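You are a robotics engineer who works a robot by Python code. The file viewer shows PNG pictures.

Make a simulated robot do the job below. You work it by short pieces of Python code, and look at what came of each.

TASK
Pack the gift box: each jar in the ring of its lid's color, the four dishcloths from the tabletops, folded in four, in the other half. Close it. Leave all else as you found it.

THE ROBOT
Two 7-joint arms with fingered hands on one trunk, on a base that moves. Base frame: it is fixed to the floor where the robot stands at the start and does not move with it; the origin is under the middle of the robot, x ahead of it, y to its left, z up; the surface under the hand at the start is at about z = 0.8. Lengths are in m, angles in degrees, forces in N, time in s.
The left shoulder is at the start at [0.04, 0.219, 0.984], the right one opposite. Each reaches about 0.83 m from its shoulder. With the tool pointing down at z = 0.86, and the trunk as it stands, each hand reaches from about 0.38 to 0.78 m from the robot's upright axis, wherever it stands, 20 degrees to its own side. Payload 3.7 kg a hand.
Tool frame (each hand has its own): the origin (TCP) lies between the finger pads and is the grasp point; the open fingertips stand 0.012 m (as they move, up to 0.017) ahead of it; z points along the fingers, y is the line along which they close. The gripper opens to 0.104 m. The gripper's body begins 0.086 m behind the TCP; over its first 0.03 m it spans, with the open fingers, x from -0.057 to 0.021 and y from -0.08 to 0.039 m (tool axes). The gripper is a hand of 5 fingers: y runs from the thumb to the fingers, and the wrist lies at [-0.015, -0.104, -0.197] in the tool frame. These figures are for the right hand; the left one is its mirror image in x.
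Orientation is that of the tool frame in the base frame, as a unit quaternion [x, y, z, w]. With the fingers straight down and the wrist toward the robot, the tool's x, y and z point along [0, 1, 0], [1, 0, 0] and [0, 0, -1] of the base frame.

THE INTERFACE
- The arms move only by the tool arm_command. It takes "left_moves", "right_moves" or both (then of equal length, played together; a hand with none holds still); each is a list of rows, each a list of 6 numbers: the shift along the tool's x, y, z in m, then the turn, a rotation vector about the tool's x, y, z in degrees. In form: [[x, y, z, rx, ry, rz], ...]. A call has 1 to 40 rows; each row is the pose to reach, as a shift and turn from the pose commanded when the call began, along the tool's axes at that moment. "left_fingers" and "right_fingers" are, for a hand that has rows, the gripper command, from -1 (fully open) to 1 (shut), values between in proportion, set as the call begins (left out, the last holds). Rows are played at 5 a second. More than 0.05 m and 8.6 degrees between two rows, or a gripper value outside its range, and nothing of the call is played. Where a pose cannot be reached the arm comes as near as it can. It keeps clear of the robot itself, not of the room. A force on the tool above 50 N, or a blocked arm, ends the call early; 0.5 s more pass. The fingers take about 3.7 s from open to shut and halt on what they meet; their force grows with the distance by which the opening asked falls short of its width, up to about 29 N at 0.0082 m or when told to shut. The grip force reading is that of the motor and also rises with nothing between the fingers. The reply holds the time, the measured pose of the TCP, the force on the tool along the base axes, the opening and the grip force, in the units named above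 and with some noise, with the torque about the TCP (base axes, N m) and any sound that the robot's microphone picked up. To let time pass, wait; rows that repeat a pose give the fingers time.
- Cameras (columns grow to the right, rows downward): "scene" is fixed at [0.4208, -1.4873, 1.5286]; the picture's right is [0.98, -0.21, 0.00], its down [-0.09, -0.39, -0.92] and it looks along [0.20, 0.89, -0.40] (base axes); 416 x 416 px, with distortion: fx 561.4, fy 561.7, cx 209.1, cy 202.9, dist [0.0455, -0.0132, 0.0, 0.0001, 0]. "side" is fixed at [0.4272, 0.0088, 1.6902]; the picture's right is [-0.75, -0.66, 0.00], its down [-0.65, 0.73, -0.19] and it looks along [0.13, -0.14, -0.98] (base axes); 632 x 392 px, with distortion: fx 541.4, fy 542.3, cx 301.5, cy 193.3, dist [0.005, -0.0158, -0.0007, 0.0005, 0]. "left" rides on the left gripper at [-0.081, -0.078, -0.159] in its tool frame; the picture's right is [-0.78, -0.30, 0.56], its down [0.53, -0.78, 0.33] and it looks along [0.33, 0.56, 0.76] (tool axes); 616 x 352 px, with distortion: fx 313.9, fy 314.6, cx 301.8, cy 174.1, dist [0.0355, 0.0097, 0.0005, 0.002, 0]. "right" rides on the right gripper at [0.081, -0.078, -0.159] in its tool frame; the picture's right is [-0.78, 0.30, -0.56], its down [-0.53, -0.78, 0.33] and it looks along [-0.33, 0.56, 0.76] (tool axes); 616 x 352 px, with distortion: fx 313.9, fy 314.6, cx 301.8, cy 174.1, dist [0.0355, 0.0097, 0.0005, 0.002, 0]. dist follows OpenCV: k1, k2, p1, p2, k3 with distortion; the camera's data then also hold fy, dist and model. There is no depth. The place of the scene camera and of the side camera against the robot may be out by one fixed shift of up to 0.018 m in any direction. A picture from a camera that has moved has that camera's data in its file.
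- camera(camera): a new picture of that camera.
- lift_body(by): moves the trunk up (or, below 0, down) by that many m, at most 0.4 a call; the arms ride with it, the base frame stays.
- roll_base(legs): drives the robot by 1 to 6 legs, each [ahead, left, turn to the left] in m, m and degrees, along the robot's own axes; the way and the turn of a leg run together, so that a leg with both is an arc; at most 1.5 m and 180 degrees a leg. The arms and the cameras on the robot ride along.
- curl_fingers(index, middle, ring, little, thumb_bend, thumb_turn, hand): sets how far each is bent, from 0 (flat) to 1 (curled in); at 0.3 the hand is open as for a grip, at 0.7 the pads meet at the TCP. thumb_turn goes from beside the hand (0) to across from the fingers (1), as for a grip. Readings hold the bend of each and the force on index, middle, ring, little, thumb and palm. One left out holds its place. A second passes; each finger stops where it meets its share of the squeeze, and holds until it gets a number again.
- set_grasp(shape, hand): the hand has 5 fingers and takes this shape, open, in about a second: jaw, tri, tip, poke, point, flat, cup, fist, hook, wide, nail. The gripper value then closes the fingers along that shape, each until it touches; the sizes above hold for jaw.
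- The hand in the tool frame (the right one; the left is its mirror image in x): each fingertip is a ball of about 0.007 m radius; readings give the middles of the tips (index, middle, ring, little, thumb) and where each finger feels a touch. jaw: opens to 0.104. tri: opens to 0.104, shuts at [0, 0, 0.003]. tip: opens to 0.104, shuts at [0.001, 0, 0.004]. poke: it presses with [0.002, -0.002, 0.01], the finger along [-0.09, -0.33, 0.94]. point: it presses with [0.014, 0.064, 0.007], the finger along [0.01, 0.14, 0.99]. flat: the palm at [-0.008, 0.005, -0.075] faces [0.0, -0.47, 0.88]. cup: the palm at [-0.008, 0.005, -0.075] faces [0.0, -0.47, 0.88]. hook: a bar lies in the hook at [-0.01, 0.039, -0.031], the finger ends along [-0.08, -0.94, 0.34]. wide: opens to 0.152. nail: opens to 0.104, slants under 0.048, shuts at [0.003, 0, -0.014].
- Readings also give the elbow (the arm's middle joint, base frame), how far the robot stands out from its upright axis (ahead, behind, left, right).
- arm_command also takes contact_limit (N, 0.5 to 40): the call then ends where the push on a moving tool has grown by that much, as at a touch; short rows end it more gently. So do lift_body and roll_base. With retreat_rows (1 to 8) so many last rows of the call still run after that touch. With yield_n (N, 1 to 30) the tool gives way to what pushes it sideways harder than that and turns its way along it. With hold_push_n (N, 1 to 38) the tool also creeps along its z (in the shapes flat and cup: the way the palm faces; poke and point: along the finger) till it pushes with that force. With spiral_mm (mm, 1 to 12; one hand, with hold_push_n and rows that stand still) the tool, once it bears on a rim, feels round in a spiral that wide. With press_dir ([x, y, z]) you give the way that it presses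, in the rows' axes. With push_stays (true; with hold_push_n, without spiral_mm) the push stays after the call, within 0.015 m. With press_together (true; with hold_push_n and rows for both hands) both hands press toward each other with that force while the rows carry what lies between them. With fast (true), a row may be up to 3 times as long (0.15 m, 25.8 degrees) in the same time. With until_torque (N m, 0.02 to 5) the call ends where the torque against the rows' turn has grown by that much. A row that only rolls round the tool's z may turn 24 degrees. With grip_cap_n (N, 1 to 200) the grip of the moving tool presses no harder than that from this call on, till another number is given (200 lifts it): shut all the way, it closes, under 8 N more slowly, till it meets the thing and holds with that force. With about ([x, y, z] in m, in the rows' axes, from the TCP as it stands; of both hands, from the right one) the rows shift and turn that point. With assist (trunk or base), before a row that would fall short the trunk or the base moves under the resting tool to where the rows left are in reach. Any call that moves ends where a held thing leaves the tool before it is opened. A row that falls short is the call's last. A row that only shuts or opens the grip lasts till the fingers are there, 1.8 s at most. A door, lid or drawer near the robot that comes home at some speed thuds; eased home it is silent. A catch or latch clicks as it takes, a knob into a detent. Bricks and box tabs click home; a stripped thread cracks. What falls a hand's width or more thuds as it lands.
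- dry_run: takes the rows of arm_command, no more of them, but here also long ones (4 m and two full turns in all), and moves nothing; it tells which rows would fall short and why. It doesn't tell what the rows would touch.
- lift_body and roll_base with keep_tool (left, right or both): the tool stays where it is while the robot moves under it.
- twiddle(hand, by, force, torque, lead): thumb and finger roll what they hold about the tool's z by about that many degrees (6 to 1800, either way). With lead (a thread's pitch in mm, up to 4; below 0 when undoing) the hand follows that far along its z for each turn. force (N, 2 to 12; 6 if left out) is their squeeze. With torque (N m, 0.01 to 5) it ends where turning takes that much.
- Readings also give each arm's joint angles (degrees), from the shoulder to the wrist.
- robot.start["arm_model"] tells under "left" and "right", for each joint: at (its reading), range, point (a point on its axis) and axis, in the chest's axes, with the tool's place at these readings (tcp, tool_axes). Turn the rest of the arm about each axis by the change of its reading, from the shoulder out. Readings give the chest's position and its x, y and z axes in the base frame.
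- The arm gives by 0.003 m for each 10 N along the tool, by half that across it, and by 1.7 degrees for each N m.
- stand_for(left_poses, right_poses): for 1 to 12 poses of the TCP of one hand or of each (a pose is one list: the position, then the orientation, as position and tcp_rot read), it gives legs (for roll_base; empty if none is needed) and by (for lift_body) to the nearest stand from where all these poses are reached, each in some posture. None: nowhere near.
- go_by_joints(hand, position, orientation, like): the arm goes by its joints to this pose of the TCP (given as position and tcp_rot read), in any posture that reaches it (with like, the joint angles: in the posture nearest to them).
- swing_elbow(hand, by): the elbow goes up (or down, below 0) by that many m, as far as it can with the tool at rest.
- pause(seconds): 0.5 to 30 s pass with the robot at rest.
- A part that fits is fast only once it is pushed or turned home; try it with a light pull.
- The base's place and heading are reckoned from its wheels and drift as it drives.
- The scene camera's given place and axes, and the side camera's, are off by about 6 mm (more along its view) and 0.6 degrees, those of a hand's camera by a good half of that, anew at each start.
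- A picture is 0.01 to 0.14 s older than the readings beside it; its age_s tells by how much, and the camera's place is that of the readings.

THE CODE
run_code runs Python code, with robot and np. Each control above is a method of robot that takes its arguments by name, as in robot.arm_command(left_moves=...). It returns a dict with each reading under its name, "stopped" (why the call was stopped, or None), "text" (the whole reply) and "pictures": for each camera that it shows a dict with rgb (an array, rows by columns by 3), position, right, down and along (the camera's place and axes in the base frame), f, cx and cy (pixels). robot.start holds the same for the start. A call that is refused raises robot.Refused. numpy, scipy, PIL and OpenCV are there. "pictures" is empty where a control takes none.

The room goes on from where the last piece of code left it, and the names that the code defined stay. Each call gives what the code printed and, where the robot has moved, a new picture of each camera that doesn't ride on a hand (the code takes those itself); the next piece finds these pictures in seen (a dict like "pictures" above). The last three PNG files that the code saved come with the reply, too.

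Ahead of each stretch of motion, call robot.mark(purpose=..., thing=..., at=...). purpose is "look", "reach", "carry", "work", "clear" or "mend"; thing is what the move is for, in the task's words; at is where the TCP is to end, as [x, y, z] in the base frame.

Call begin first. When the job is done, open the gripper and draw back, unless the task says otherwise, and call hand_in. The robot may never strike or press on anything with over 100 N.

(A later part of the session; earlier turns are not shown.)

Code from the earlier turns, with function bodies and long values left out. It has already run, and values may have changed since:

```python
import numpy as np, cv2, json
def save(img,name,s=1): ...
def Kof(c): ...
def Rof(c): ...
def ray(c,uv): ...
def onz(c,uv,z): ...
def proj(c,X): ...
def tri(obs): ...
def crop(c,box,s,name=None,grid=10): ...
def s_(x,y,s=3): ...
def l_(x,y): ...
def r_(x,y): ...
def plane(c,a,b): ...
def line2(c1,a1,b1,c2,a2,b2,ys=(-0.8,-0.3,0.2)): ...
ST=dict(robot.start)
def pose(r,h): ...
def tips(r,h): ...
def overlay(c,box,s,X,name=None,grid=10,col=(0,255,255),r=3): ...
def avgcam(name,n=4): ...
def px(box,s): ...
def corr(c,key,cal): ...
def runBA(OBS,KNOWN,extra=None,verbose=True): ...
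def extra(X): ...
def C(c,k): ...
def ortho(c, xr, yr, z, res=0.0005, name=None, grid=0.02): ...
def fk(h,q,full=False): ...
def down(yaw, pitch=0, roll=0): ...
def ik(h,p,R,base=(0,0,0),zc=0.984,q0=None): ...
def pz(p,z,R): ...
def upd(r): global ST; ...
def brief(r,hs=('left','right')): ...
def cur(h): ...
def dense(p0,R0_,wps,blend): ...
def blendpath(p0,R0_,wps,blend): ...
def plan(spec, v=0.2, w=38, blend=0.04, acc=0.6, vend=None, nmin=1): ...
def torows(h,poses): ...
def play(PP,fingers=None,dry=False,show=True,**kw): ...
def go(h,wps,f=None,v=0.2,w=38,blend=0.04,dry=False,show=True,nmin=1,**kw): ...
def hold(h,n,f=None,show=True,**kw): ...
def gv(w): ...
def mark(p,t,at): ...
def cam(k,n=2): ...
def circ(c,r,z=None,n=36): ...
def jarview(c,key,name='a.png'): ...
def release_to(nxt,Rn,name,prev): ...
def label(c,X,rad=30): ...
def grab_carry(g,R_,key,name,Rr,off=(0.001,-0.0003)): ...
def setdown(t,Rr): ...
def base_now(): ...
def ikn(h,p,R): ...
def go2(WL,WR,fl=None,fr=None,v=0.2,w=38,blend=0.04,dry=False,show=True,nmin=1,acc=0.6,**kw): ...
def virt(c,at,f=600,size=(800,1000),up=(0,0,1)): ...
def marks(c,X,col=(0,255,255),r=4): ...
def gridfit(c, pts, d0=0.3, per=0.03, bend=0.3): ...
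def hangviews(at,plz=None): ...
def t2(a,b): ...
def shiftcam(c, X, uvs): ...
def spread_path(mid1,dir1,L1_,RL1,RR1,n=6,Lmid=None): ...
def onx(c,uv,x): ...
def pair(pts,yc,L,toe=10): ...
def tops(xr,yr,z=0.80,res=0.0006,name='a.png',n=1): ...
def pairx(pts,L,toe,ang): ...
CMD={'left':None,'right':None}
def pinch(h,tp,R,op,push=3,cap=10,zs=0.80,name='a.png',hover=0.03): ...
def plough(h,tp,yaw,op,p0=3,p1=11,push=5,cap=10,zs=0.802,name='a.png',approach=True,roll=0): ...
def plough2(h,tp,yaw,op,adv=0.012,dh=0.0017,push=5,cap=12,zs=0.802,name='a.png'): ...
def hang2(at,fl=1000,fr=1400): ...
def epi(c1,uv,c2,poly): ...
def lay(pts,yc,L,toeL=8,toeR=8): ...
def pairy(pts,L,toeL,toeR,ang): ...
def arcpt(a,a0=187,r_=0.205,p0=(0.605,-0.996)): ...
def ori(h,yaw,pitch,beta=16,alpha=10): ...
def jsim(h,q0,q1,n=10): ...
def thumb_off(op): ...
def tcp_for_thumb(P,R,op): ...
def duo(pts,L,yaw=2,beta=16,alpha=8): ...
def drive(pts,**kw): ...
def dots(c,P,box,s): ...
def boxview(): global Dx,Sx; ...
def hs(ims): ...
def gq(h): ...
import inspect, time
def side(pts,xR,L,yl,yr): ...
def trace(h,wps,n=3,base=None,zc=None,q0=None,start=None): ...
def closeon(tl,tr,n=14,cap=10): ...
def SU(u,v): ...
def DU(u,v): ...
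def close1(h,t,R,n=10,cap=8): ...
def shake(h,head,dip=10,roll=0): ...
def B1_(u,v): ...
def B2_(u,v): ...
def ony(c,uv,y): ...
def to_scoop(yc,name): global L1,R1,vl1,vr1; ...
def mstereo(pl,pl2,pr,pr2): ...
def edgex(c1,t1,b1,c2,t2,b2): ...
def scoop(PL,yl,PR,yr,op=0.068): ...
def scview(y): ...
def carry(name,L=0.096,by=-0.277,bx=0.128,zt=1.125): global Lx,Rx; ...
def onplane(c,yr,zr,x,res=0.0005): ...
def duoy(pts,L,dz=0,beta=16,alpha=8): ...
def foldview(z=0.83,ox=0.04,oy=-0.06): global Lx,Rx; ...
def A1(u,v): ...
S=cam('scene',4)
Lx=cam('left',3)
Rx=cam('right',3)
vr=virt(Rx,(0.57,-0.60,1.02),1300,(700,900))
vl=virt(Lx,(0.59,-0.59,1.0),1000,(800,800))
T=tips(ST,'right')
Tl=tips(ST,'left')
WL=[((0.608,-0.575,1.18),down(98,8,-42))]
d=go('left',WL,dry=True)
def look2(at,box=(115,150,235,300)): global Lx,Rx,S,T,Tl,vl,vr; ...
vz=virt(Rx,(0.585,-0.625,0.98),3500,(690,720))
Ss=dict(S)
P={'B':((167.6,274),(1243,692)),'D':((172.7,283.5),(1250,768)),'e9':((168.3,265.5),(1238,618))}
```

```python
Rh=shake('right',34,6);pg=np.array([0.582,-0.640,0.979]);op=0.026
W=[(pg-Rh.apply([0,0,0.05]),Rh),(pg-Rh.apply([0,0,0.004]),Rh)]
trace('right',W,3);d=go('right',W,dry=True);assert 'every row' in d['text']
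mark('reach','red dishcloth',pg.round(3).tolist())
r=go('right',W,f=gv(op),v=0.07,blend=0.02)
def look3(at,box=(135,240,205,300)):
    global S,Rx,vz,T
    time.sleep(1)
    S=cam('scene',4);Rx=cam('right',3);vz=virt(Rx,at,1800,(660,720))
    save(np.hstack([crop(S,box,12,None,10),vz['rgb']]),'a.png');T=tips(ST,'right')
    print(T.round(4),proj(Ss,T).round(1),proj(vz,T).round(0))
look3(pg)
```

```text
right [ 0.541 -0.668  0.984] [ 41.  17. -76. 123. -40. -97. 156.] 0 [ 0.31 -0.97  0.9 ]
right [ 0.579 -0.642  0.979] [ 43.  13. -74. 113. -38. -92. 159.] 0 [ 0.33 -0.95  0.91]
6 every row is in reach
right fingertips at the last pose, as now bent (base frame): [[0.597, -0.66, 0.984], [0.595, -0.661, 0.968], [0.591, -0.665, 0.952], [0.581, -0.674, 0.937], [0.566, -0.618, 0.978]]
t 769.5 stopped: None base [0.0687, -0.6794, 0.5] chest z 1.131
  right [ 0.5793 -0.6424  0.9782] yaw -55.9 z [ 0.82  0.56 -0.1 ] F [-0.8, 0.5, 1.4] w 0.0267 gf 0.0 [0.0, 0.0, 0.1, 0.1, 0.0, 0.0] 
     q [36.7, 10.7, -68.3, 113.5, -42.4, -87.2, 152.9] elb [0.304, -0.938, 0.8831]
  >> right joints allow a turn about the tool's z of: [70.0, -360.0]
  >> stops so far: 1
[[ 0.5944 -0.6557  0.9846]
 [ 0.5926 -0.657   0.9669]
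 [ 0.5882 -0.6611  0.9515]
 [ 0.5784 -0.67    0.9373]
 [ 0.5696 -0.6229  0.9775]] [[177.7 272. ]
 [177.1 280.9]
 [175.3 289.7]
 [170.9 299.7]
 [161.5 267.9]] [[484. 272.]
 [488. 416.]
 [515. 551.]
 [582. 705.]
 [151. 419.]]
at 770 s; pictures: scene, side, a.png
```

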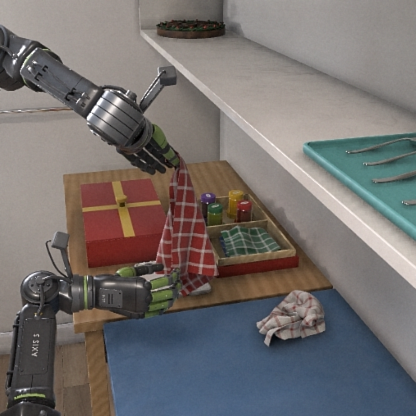

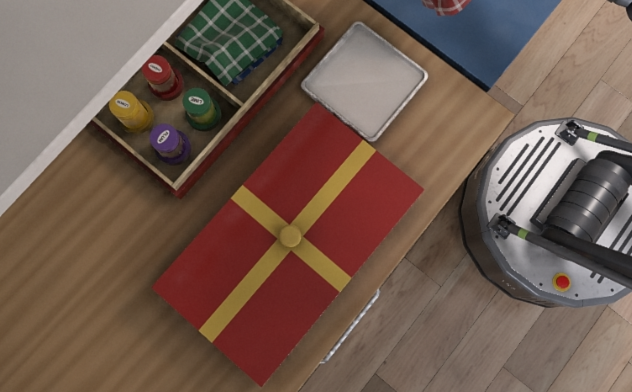

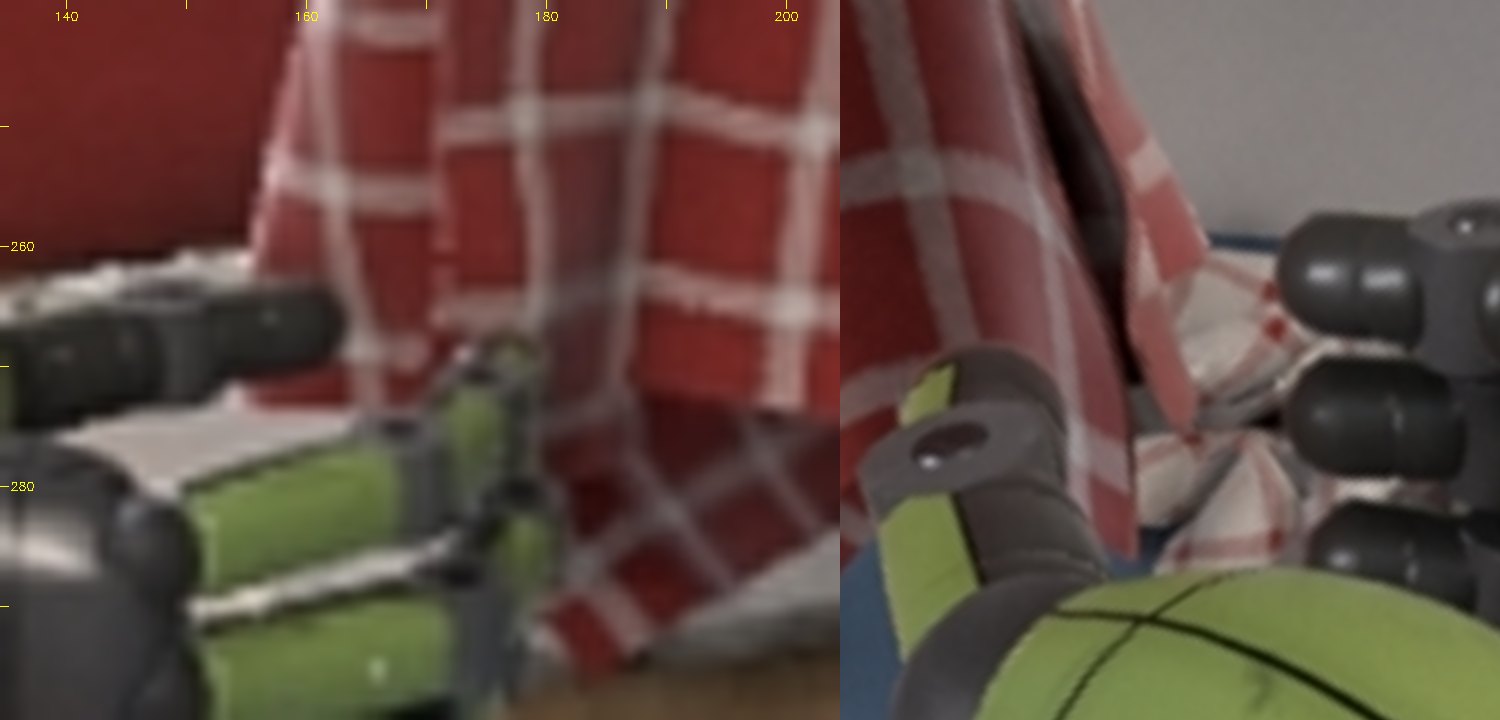

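```python
Ss=shiftcam(Ss,np.array([T[4],T[0],T[1]]),[(160,266.3),(176.5,270),(177,281)])
p,R=cur('right')
for k,us,ur in [('e9',(170.5,265),(1140-840,330)),('e8',(171,250),(1128-840,170))]:
    X,e=tri([(Ss,us),(vz,ur)]);print(k,X.round(4),e[0],R.inv().apply(X-p).round(4))
def ontool(c,uv,zt):
    o,d=ray(c,uv);o=R.inv().apply(o-p);d=R.inv().apply(d);return (o+d*(zt-o[2])/d[2]).round(4)
for k,uv in dict(B=(350,428),Bhem=(292,330),Bin=(368,255),D=(295,555),Dh=(285,335),Dh2=(230,200)).items():
    print(k,[ontool(vz,uv,z).tolist() for z in (0.0,0.01,0.02)])
print(np.array(ST['right_fingertips']))
```

```text
shift [ 0.0013 -0.001  -0.0019]
e9 [ 0.5854 -0.6352  0.9834] 0.0027 [ 0.0049 -0.0021  0.009 ]
e8 [ 0.5867 -0.6318  1.0068] 0.0079 [ 0.0285 -0.0041  0.0095]
B [[-0.0066, 0.0001, 0.0], [-0.0119, 0.0049, 0.01], [-0.0173, 0.0097, 0.02]]
Bhem [[0.0063, -0.006, -0.0], [0.0018, -0.0017, 0.01], [-0.0028, 0.0027, 0.02]]
Bin [[0.0128, 0.0031, 0.0], [0.0086, 0.0081, 0.01], [0.0045, 0.0131, 0.02]]
D [[-0.0202, -0.0073, 0.0], [-0.0264, -0.003, 0.01], [-0.0326, 0.0013, 0.02]]
Dh [[0.006, -0.0069, -0.0], [0.0014, -0.0025, 0.01], [-0.0032, 0.0018, 0.02]]
Dh2 [[0.0217, -0.0119, 0.0], [0.0181, -0.0079, 0.01], [0.0145, -0.0039, 0.02]]
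[[ 0.0068  0.0195  0.0044]
 [-0.011   0.0195  0.004 ]
 [-0.027   0.0204 -0.0004]
 [-0.0424  0.0222 -0.012 ]
 [-0.0003 -0.0216  0.0029]]
at 770 s; pictures: none, as the robot has not moved
```

```python
p,R=cur('right');p1=p+R.apply([-0.004,0.001,0.009])
r=go('right',[(p1,R)],v=0.03,show=False)
r=hold('right',7,f=1,grip_cap_n=4,show=False);print(gq('right'))
Rx=cam('right',2);v1=virt(Rx,p1,1800,(700,720))
mark('work','red dishcloth',(p1+R.apply([0.004,0.04,-0.005])).round(3).tolist())
r=go('right',[(p1+R.apply([0.004,0.04,-0.005]),R)],v=0.05);print(gq('right'),gq('left'))
time.sleep(1)
Rx=cam('right',2);v2=virt(Rx,cur('right')[0]+[0,0,0.01],1300,(800,720))
save(np.hstack([v1['rgb'],v2['rgb']]),'a.png')
```

```text
{'dy': 0.0094, 'splay': 0.0185, 'di': 0.0124, 'dm': 0.0148, 'gf': 4.2}
t 775.4 stopped: None base [0.0687, -0.6794, 0.5] chest z 1.1306
  right [ 0.6051 -0.675   0.9785] yaw -55.8 z [ 0.82  0.56 -0.1 ] F [-0.3, 0.1, 1.4] w 0.0 gf 3.9 [0.0, 0.1, 0.0, 0.0, 0.0, 0.0] 
     q [38.0, 16.0, -65.0, 113.7, -38.1, -82.7, 154.2] elb [0.307, -0.967, 0.8919]
  >> right joints allow a turn about the tool's z of: [90.0, -360.0]
  >> stops so far: 1
{'dy': 0.009, 'splay': 0.0186, 'di': 0.0118, 'dm': 0.0148, 'gf': 3.9} {'dy': 0.0094, 'splay': 0.0173, 'di': 0.0125, 'dm': 0.014, 'gf': 7.9}
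at 777 s; pictures: scene, side, a.png
```

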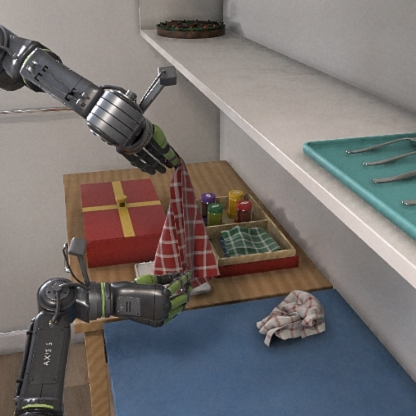

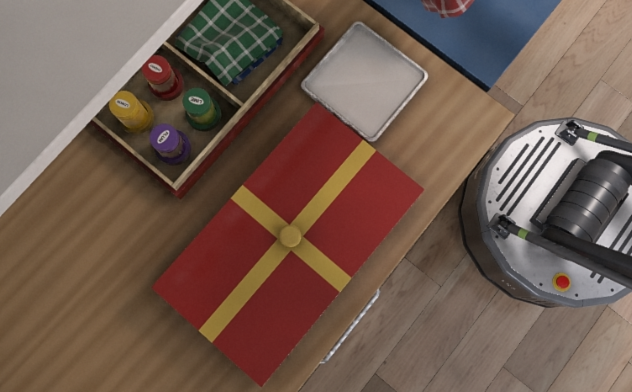

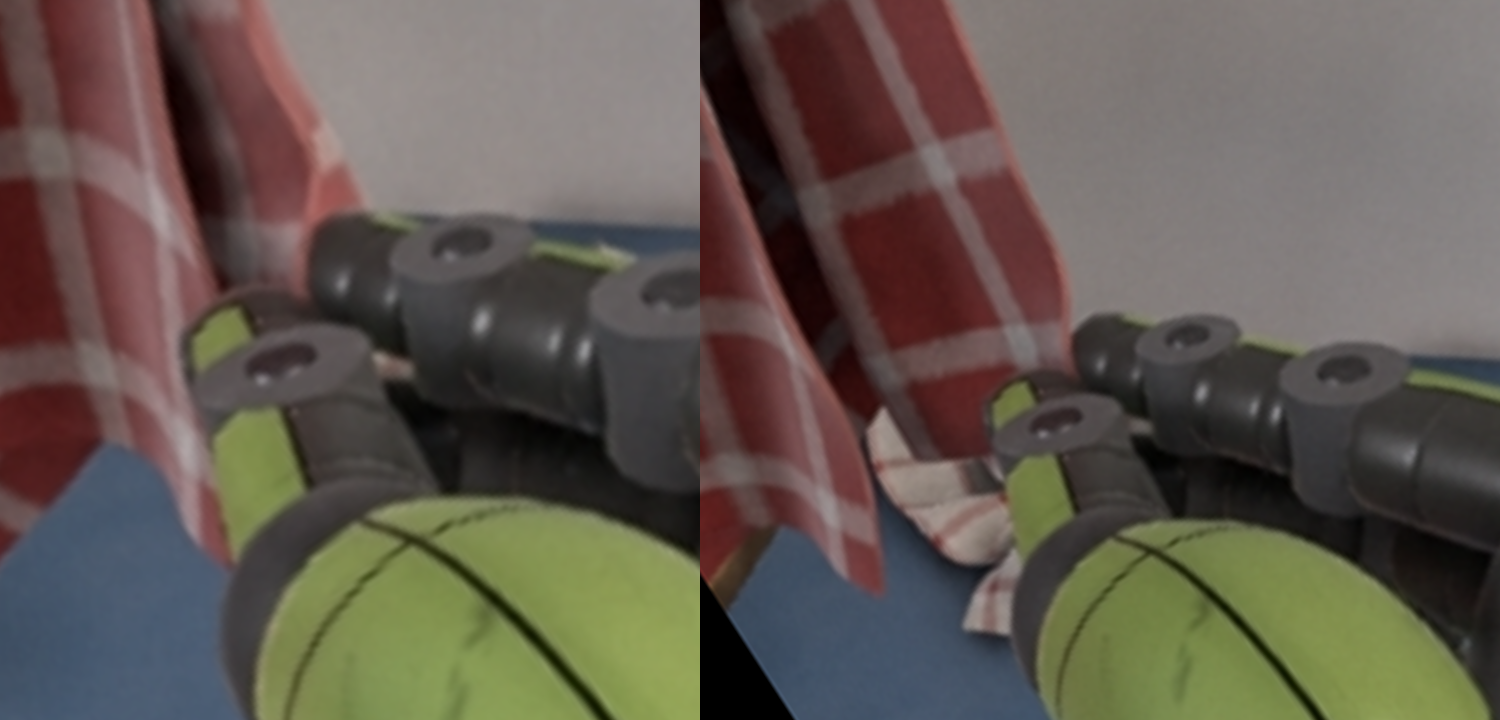

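```python
S=cam('scene',5);Ss=dict(Ss,rgb=S['rgb']);T=tips(ST,'right');p,R=cur('right')
save(np.hstack([crop(S,(150,225,220,295),11,None,10)[:720],v2['rgb']]),'a.png')
print(proj(Ss,T).round(1))
for k,uv in dict(x9=(322,345),x8=(235,165),l2_9=(185,375),l2_8=(108,205),e9=(368,340),D=(183,595),Dx=(130,512)).items():
    print(k,[ontool(v2,uv,z).tolist() for z in (0.01,0.025,0.04)])
```

```text
[[187.5 275.4]
 [186.3 284.2]
 [183.8 292.6]
 [179.4 303.1]
 [183.6 276.3]]
x9 [[0.0103, -0.0075, 0.01], [0.0042, -0.0014, 0.025], [-0.002, 0.0047, 0.04]]
x8 [[0.0393, -0.0183, 0.01], [0.0357, -0.0132, 0.025], [0.0321, -0.0081, 0.04]]
l2_9 [[0.0103, -0.0288, 0.01], [0.0042, -0.0246, 0.025], [-0.002, -0.0204, 0.04]]
l2_8 [[0.0365, -0.0365, 0.01], [0.0327, -0.033, 0.025], [0.0289, -0.0295, 0.04]]
e9 [[0.0095, 0.0001, 0.01], [0.0033, 0.0069, 0.025], [-0.0029, 0.0136, 0.04]]
D [[-0.0247, -0.0331, 0.01], [-0.034, -0.0293, 0.025], [-0.0433, -0.0255, 0.04]]
Dx [[-0.0088, -0.0393, 0.01], [-0.0166, -0.036, 0.025], [-0.0244, -0.0328, 0.04]]
at 779 s; pictures: a.png
```

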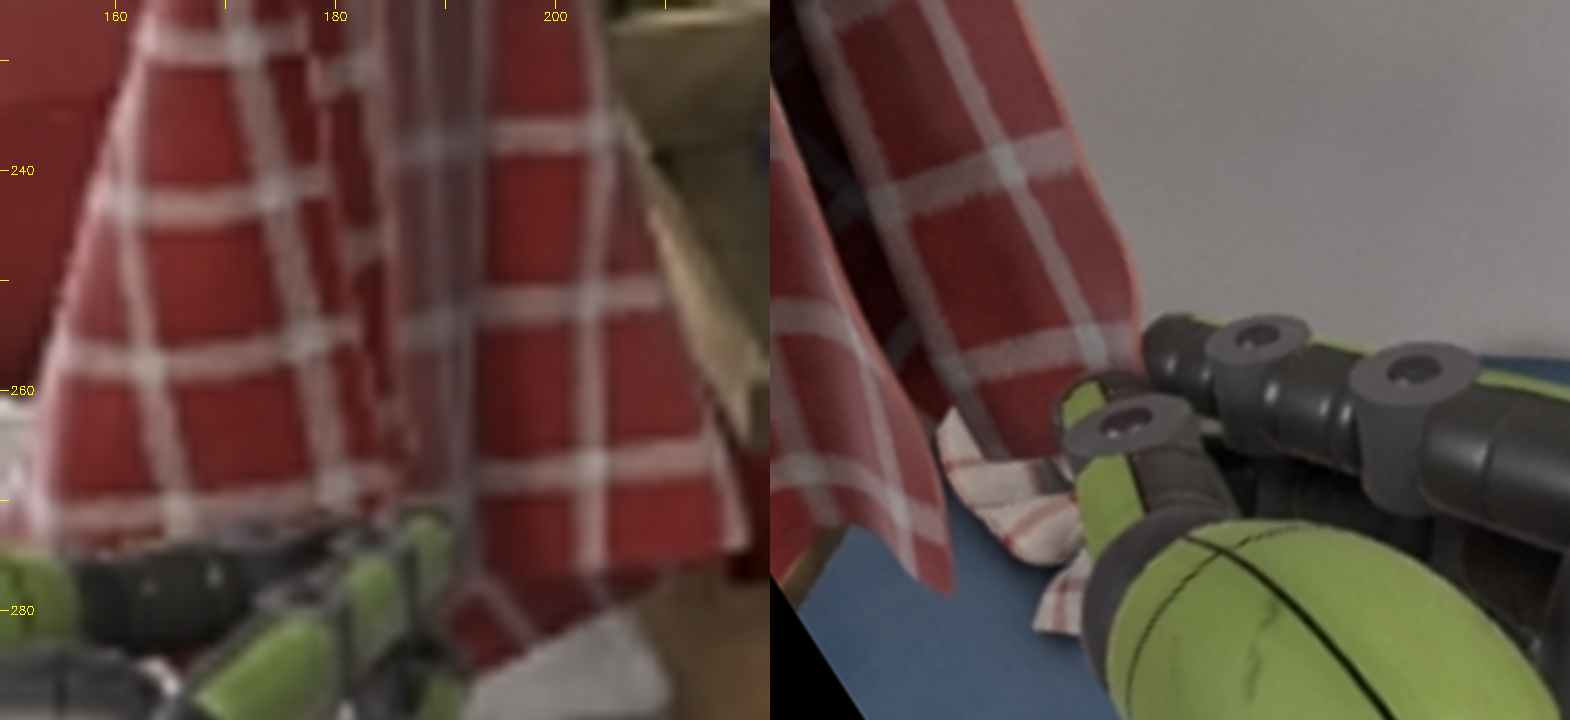

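```python
p,R=cur('right');p2=p+R.apply([0.008,-0.003,0.034]);Rh=shake('right',55,15)
mark('reach','red dishcloth',p2.round(3).tolist())
r=go('right',[(p+R.apply([0.002,0.004,0.010]),shake('right',42,9)),(p2,Rh)],f=gv(0.017),v=0.04,w=25,blend=0.008)
time.sleep(1)
S=cam('scene',3);Rx=cam('right',2);v2=virt(Rx,cur('right')[0]+[0,0,0.01],1300,(800,720))
save(np.hstack([crop(S,(160,225,230,295),11,None,10)[:720],v2['rgb']]),'a.png')
```

```text
t 780.6 stopped: None base [0.0687, -0.6794, 0.5] chest z 1.131
  right [ 0.6328 -0.6531  0.9831] yaw -35.0 z [ 0.56  0.79 -0.26] F [-0.5, 0.1, 0.7] w 0.0158 gf 0.2 [0.0, 0.0, 0.0, 0.0, 0.0, 0.0] 
     q [47.9, 25.3, -63.1, 112.5, -9.9, -62.5, 143.4] elb [0.3339, -1.016, 0.9409]
  >> right joints allow a turn about the tool's z of: [120.0, -80.0]
  >> stops so far: 1
at 782 s; pictures: scene, side, a.png
```

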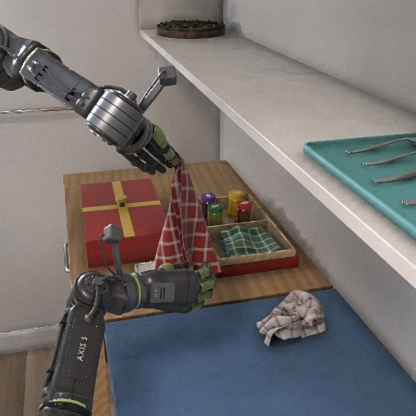

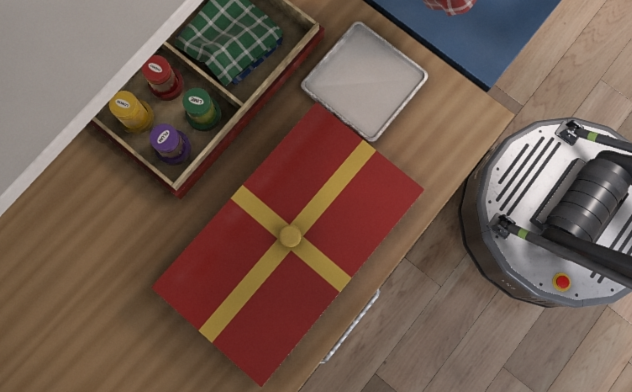

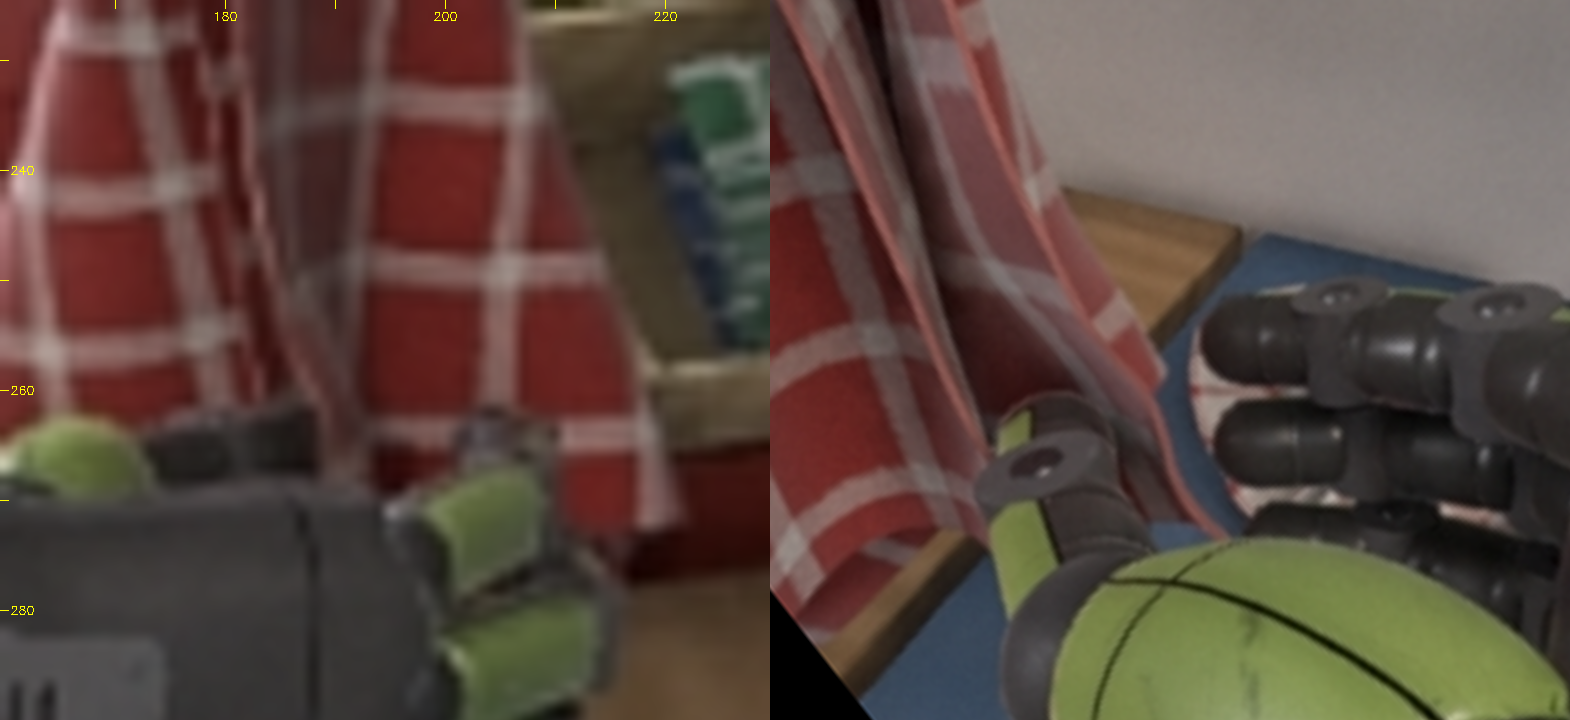

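```python
p,R=cur('right')
r=go('right',[(p+R.apply([0.001,-0.002,0.002]),R)],f=1,v=0.01,nmin=5,grip_cap_n=8);print(gq('right'),gq('left'))
Rx=cam('right',2);v2=virt(Rx,cur('right')[0]+[0,0,0.01],1300,(800,720));save(v2['rgb'],'a.png')
print(np.linalg.norm(cur('left')[0]-cur('right')[0]))
b=base_now();mid=np.array([b[0]+0.566,b[1]-0.062,1.10])
d=np.array([np.cos(np.radians(49)),-np.sin(np.radians(49)),0])
WL,WR=spread_path(mid,d,0.208,down(21,22),down(43,35),6,0.010)
trace('left',WL,1);trace('right',WR,1)
d=go2(WL,WR,dry=True)
```

```text
t 784.5 stopped: None base [0.0687, -0.6794, 0.5] chest z 1.131
  right [ 0.6324 -0.65    0.9834] yaw -35.1 z [ 0.56  0.79 -0.26] F [-0.2, 0.0, 0.9] w 0.0 gf 7.8 [0.0, 0.1, 0.0, 0.0, 0.0, 0.0] 
     q [47.9, 24.7, -63.1, 112.3, -10.2, -62.9, 143.3] elb [0.3348, -1.013, 0.94]
  >> right joints allow a turn about the tool's z of: [120.0, -80.0]
  >> stops so far: 1
{'dy': 0.0096, 'splay': 0.0173, 'di': 0.0131, 'dm': 0.0132, 'gf': 7.8} {'dy': 0.0094, 'splay': 0.0173, 'di': 0.0125, 'dm': 0.014, 'gf': 8.1}
0.21103273962768435
left [ 0.598 -0.584  1.171] [ 138.    1. -121.   86.   91. -107.  164.] 0 [ 0.33 -0.47  1.36]
left [ 0.589 -0.596  1.16 ] [ 139.    2. -120.   93.   88. -103.  155.] 0 [ 0.32 -0.46  1.37]
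left [ 0.581 -0.61   1.148] [ 140.    3. -119.   98.   85.  -99.  147.] 0 [ 0.32 -0.46  1.37]
left [ 0.575 -0.625  1.133] [ 140.    4. -119.  102.   82.  -94.  137.] 0 [ 0.32 -0.45  1.37]
left [ 0.571 -0.643  1.117] [ 139.    5. -118.  105.   79.  -88.  127.] 0 [ 0.32 -0.45  1.37]
left [ 0.568 -0.663  1.1  ] [ 138.    4. -118.  105.   77.  -83.  116.] 0 [ 0.33 -0.45  1.36]
right [ 0.648 -0.683  0.998] [ 55.  34. -66. 112.  -2. -52. 133.] 0 [ 0.34 -1.06  0.98]
right [ 0.662 -0.715  1.015] [ 65.  42. -71. 109.   7. -41. 121.] 0 [ 0.34 -1.1   1.03]
right [ 0.675 -0.744  1.034] [ 77.  48. -81. 105.  17. -28. 107.] 0 [ 0.33 -1.12  1.08]
right [ 0.687 -0.772  1.055] [  96.   50. -100.  100.   28.  -15.   94.] 0 [ 0.33 -1.13  1.15]
right [ 0.697 -0.797  1.077] [ 101.   51. -100.   94.   84.  -13.   27.] 0 [ 0.32 -1.13  1.17]
right [ 0.705 -0.82   1.1  ] [ 96.  50. -86.  87. 105. -27. -12.] 0 [ 0.33 -1.13  1.16]
14 every row is in reach
left fingertips at the last pose, as now bent (base frame): [[0.576, -0.667, 1.096], [0.566, -0.652, 1.096], [0.558, -0.637, 1.099], [0.55, -0.625, 1.111], [0.562, -0.666, 1.094]]
right fingertips at the last pose, as now bent (base frame): [[0.704, -0.811, 1.098], [0.715, -0.826, 1.098], [0.723, -0.841, 1.1], [0.729, -0.855, 1.111], [0.702, -0.823, 1.093]]
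at 786 s; pictures: scene, side, a.png
```

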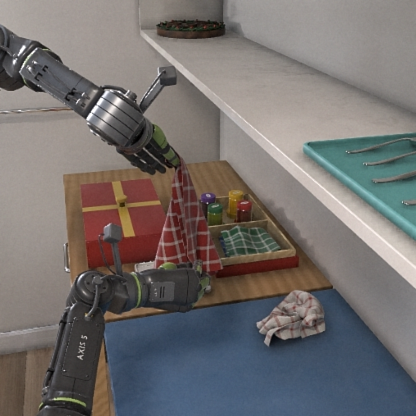

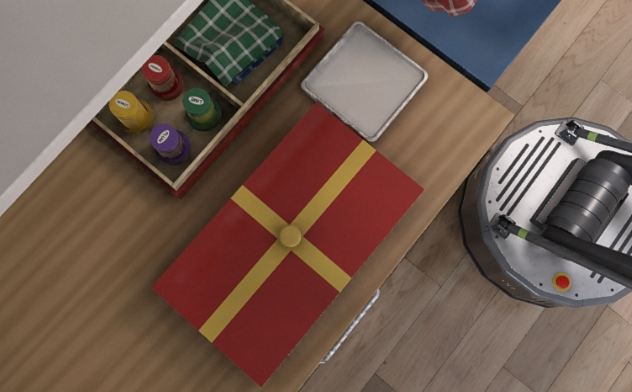

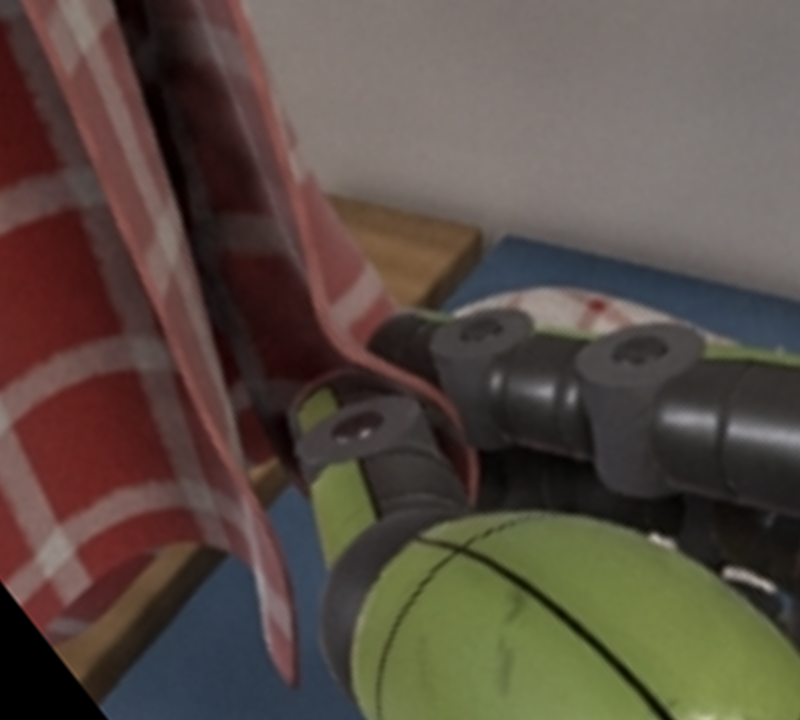

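```python
mid=np.array([b[0]+0.566,b[1]-0.062,1.085])
d=np.array([np.cos(np.radians(49)),-np.sin(np.radians(49)),0])
WL,WR=spread_path(mid,d,0.21,down(21,22),down(43,30),6,0.008)
trace('right',WR,2)
d=go2(WL,WR,dry=True);assert 'every row' in d['text']
mark('work','red dishcloth',mid.round(3).tolist())
r=go2(WL,WR,v=0.12,w=34)
time.sleep(1.5)
print(gq('left'),gq('right'))
Lx=cam('left',1);Rx=cam('right',1);S=cam('scene',2)
save(np.vstack([Lx['rgb'],Rx['rgb']]),'a.png',1.6)
save(crop(S,(100,140,320,416),3.5,None,20),'b.png')
```

```text
right [ 0.648 -0.683  0.995] [ 56.  35. -66. 112.  -1. -52. 132.] 0 [ 0.34 -1.06  0.99]
right [ 0.662 -0.716  1.01 ] [ 66.  42. -72. 109.  10. -40. 119.] 0 [ 0.34 -1.1   1.04]
right [ 0.676 -0.745  1.026] [ 79.  48. -83. 104.  23. -28. 103.] 0 [ 0.34 -1.12  1.09]
right [ 0.687 -0.773  1.044] [ 100.   49. -104.   98.   39.  -14.   86.] 0 [ 0.33 -1.12  1.16]
right [ 0.697 -0.798  1.064] [ 123.   41. -134.   92.   42.    3.   85.] 0 [ 0.33 -1.1   1.26]
right [ 0.705 -0.821  1.085] [ 131.   36. -144.   85.   22.   15.   99.] 0 [ 0.32 -1.07  1.29]
15 every row is in reach
left fingertips at the last pose, as now bent (base frame): [[0.575, -0.666, 1.081], [0.565, -0.652, 1.081], [0.558, -0.636, 1.085], [0.549, -0.625, 1.096], [0.562, -0.665, 1.079]]
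right fingertips at the last pose, as now bent (base frame): [[0.705, -0.812, 1.083], [0.715, -0.827, 1.083], [0.724, -0.842, 1.085], [0.731, -0.855, 1.097], [0.702, -0.824, 1.078]]
t 790.9 stopped: None base [0.0687, -0.6794, 0.5] chest z 1.1299
  left [ 0.5684 -0.663   1.0841] yaw 21.0 z [ 0.35  0.14 -0.93] F [-0.2, -1.5, -0.4] w 0.0 gf 7.7 [0.0, 0.1, 0.1, 0.0, 0.0, 0.0] 
     q [134.2, 5.4, -115.8, 106.6, 73.6, -85.9, 118.2] elb [0.3409, -0.447, 1.3458]
  right [ 0.7051 -0.8214  1.0844] yaw 43.2 z [ 0.37  0.34 -0.87] F [-0.1, 0.4, -0.3] w 0.0 gf 8.3 [0.1, 0.1, 0.0, 0.1, 0.1, 0.0] 
     q [132.8, 34.2, -147.3, 85.5, 30.6, 16.0, 92.1] elb [0.3181, -1.0669, 1.2999]
  >> left joints allow a turn about the tool's z of: [250.0, -90.0]
  >> right joints allow a turn about the tool's z of: [180.0, -80.0]
  >> stops so far: 1
{'dy': 0.0095, 'splay': 0.0173, 'di': 0.0125, 'dm': 0.0145, 'gf': 7.7} {'dy': 0.0093, 'splay': 0.0173, 'di': 0.0133, 'dm': 0.0124, 'gf': 8.3}
at 793 s; pictures: scene, side, a.png, b.png
```

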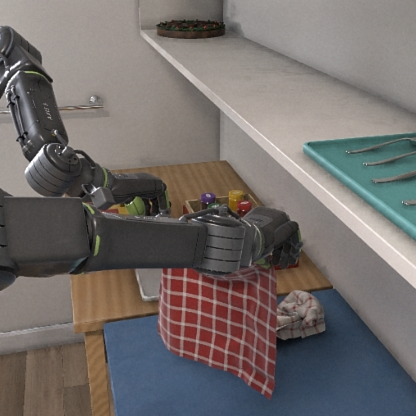

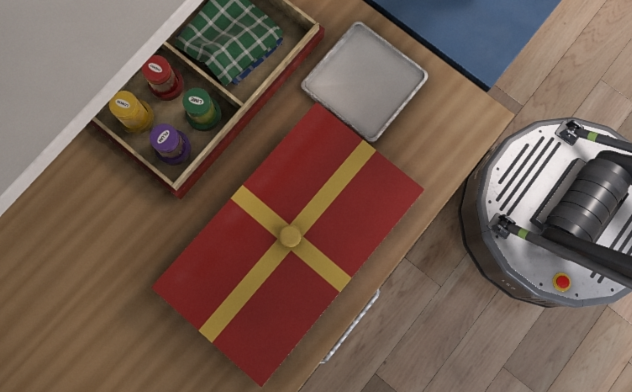

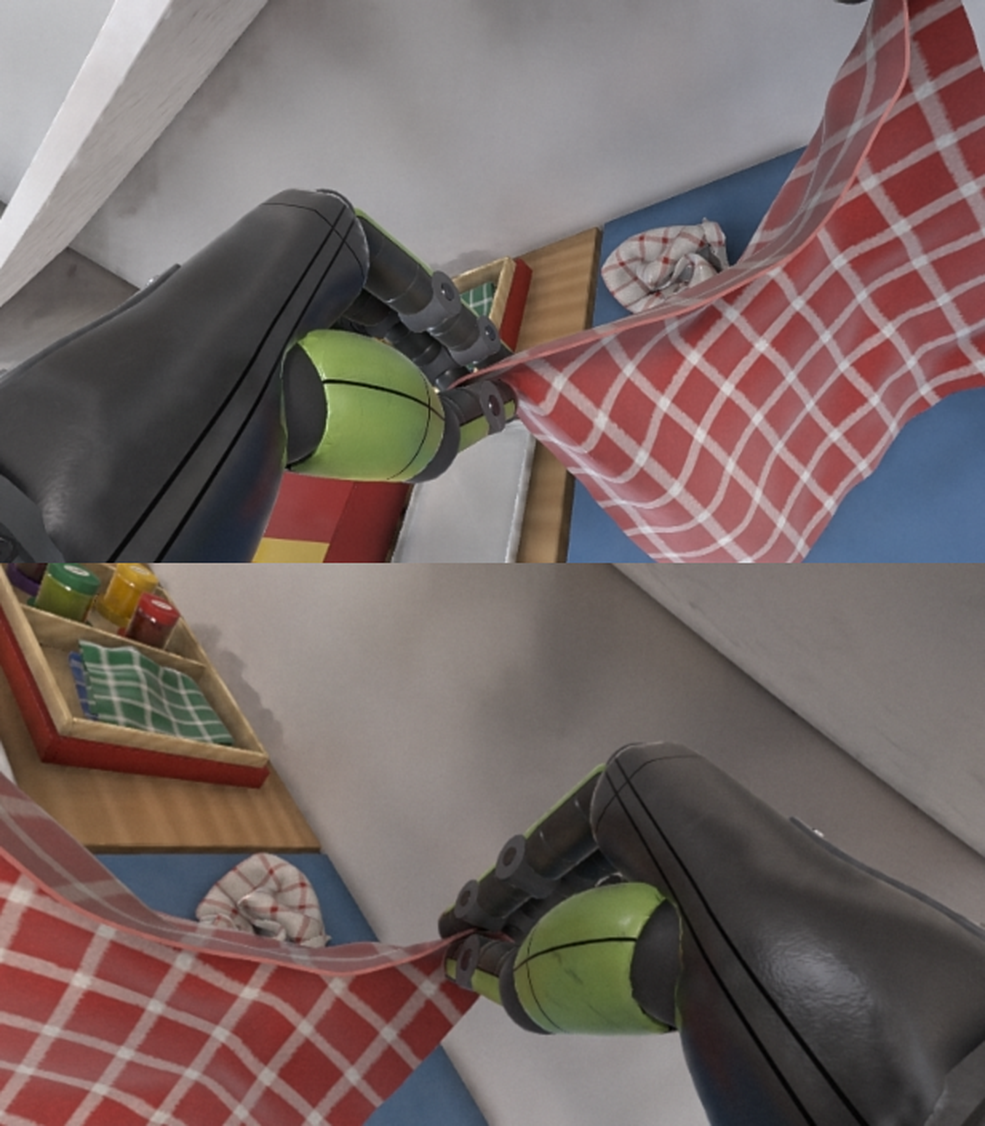

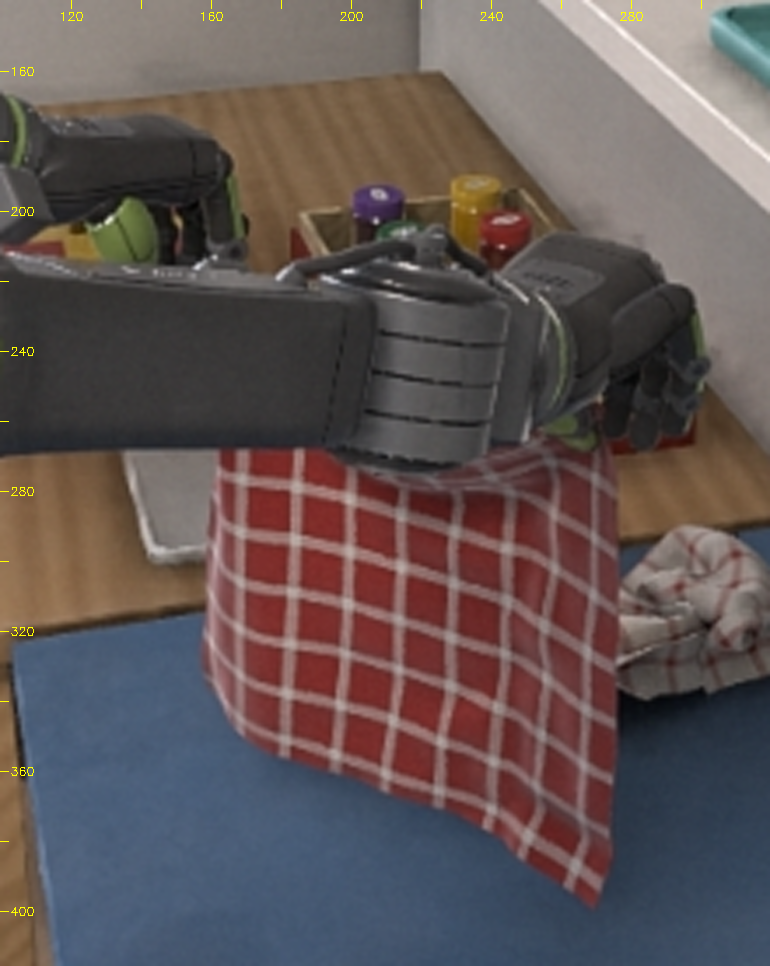

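```python
mark('carry','red dishcloth',[0.705,-0.821,1.085])
r=upd(robot.swing_elbow(hand='right',by=-0.15));CMD['right']=None;brief(r,('right',));print(gq('right'),gq('left'))
```

```text
t 795.7 stopped: None base [0.0687, -0.6794, 0.5] chest z 1.1304
  right [ 0.7055 -0.8226  1.084 ] yaw 43.0 z [ 0.37  0.34 -0.87] F [0.1, 0.2, -0.2] w 0.0 gf 7.6 [0.0, 0.0, 0.1, 0.0, 0.0, 0.0] 
     q [93.1, 48.2, -80.9, 85.4, -80.5, 35.0, 170.9] elb [0.3359, -1.1199, 1.1459]
  >> stops so far: 1
{'dy': 0.0093, 'splay': 0.0173, 'di': 0.0133, 'dm': 0.0124, 'gf': 7.6} {'dy': 0.0095, 'splay': 0.0173, 'di': 0.0125, 'dm': 0.0145, 'gf': 8.0}
at 796 s; pictures: scene, side
```

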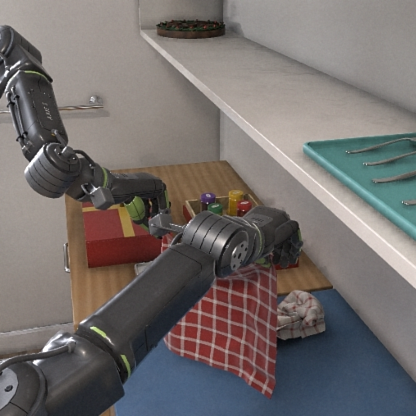

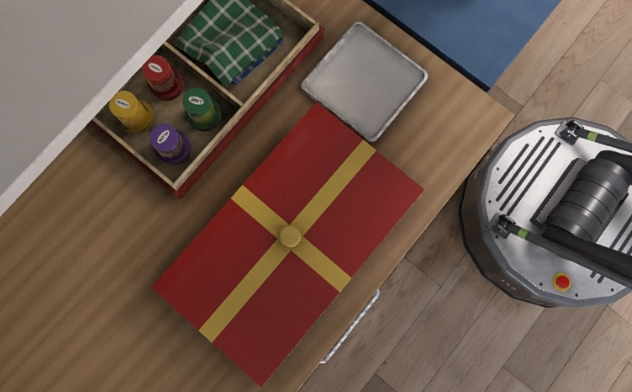

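```python
import inspect, time
S=cam('scene');D=cam('side')
save(S['rgb'],'a.png',2.2);save(D['rgb'],'b.png',1.8)
print(base_now(),ST['left_joint angles'],ST['right_joint angles'])
print(robot.start['arm_model'])
```

```text
(0.0707, -0.6805, np.float64(0.2578292674707128)) [134.2, 5.5, -115.8, 106.8, 73.5, -85.9, 118.4] [93.1, 48.2, -80.9, 85.4, -80.5, 35.0, 170.9]
{'left': {'at': [85.9, 36.2, -55.14, 94.55, 58.18, -99.26, 45.78], 'range': [[-66.0, 170.0], [-23.0, 147.0], [-147.0, 147.0], [2.0, 144.0], [-164.0, 164.0], [-115.0, 115.0], [-172.0, 172.0]], 'point': [[0.0385, 0.1514, 0.0005], [0.0385, 0.2199, 0.0005], [0.1151, 0.2761, -0.0049], [0.3043, 0.394, -0.0068], [0.3641, 0.3385, 0.0434], [0.4553, 0.1979, 0.1509], [0.4882, 0.1982, 0.1069]], 'axis': [[0.0, -1.0, 0.0008], [0.0699, 0.0008, 0.9976], [-0.805, -0.5906, 0.0569], [0.2794, -0.4619, -0.8418], [-0.4579, 0.7065, -0.5396], [-0.5699, -0.6991, -0.4318], [-0.5998, -0.0052, 0.8001]], 'slides': [False, False, False, False, False, False, False], 'tcp': [0.5593, 0.1839, -0.0467], 'tool_axes': [[-0.005, 1.0, 0.0028], [1.0, 0.005, -0.0025], [-0.0025, 0.0028, -1.0]]}, 'right': {'at': [79.14, 63.13, -33.73, 107.06, -106.06, 106.83, -148.25], 'range': [[-66.0, 170.0], [-23.0, 147.0], [-147.0, 147.0], [2.0, 144.0], [-164.0, 164.0], [-115.0, 115.0], [-172.0, 172.0]], 'point': [[0.0385, -0.1498, 0.0008], [0.0385, -0.2184, 0.0008], [0.0808, -0.3033, -0.0072], [0.1922, -0.4963, -0.0113], [0.2498, -0.4648, 0.0585], [0.346, -0.3648, 0.2013], [0.3789, -0.3652, 0.1572]], 'axis': [[0.0, -1.0, 0.0008], [-0.1869, -0.0008, -0.9824], [0.444, -0.8921, -0.0838], [-0.625, -0.3753, 0.6845], [0.4835, 0.5022, 0.7169], [-0.4161, 0.8524, -0.3166], [0.5971, -0.0064, -0.8021]], 'slides': [False, False, False, False, False, False, False], 'tcp': [0.4494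, -0.3511, 0.0034], 'tool_axes': [[0.0071, 1.0, -0.0028], [1.0, -0.0071, -0.0059], [-0.0059, -0.0027, -1.0]]}}
at 798 s; pictures: a.png, b.png
```

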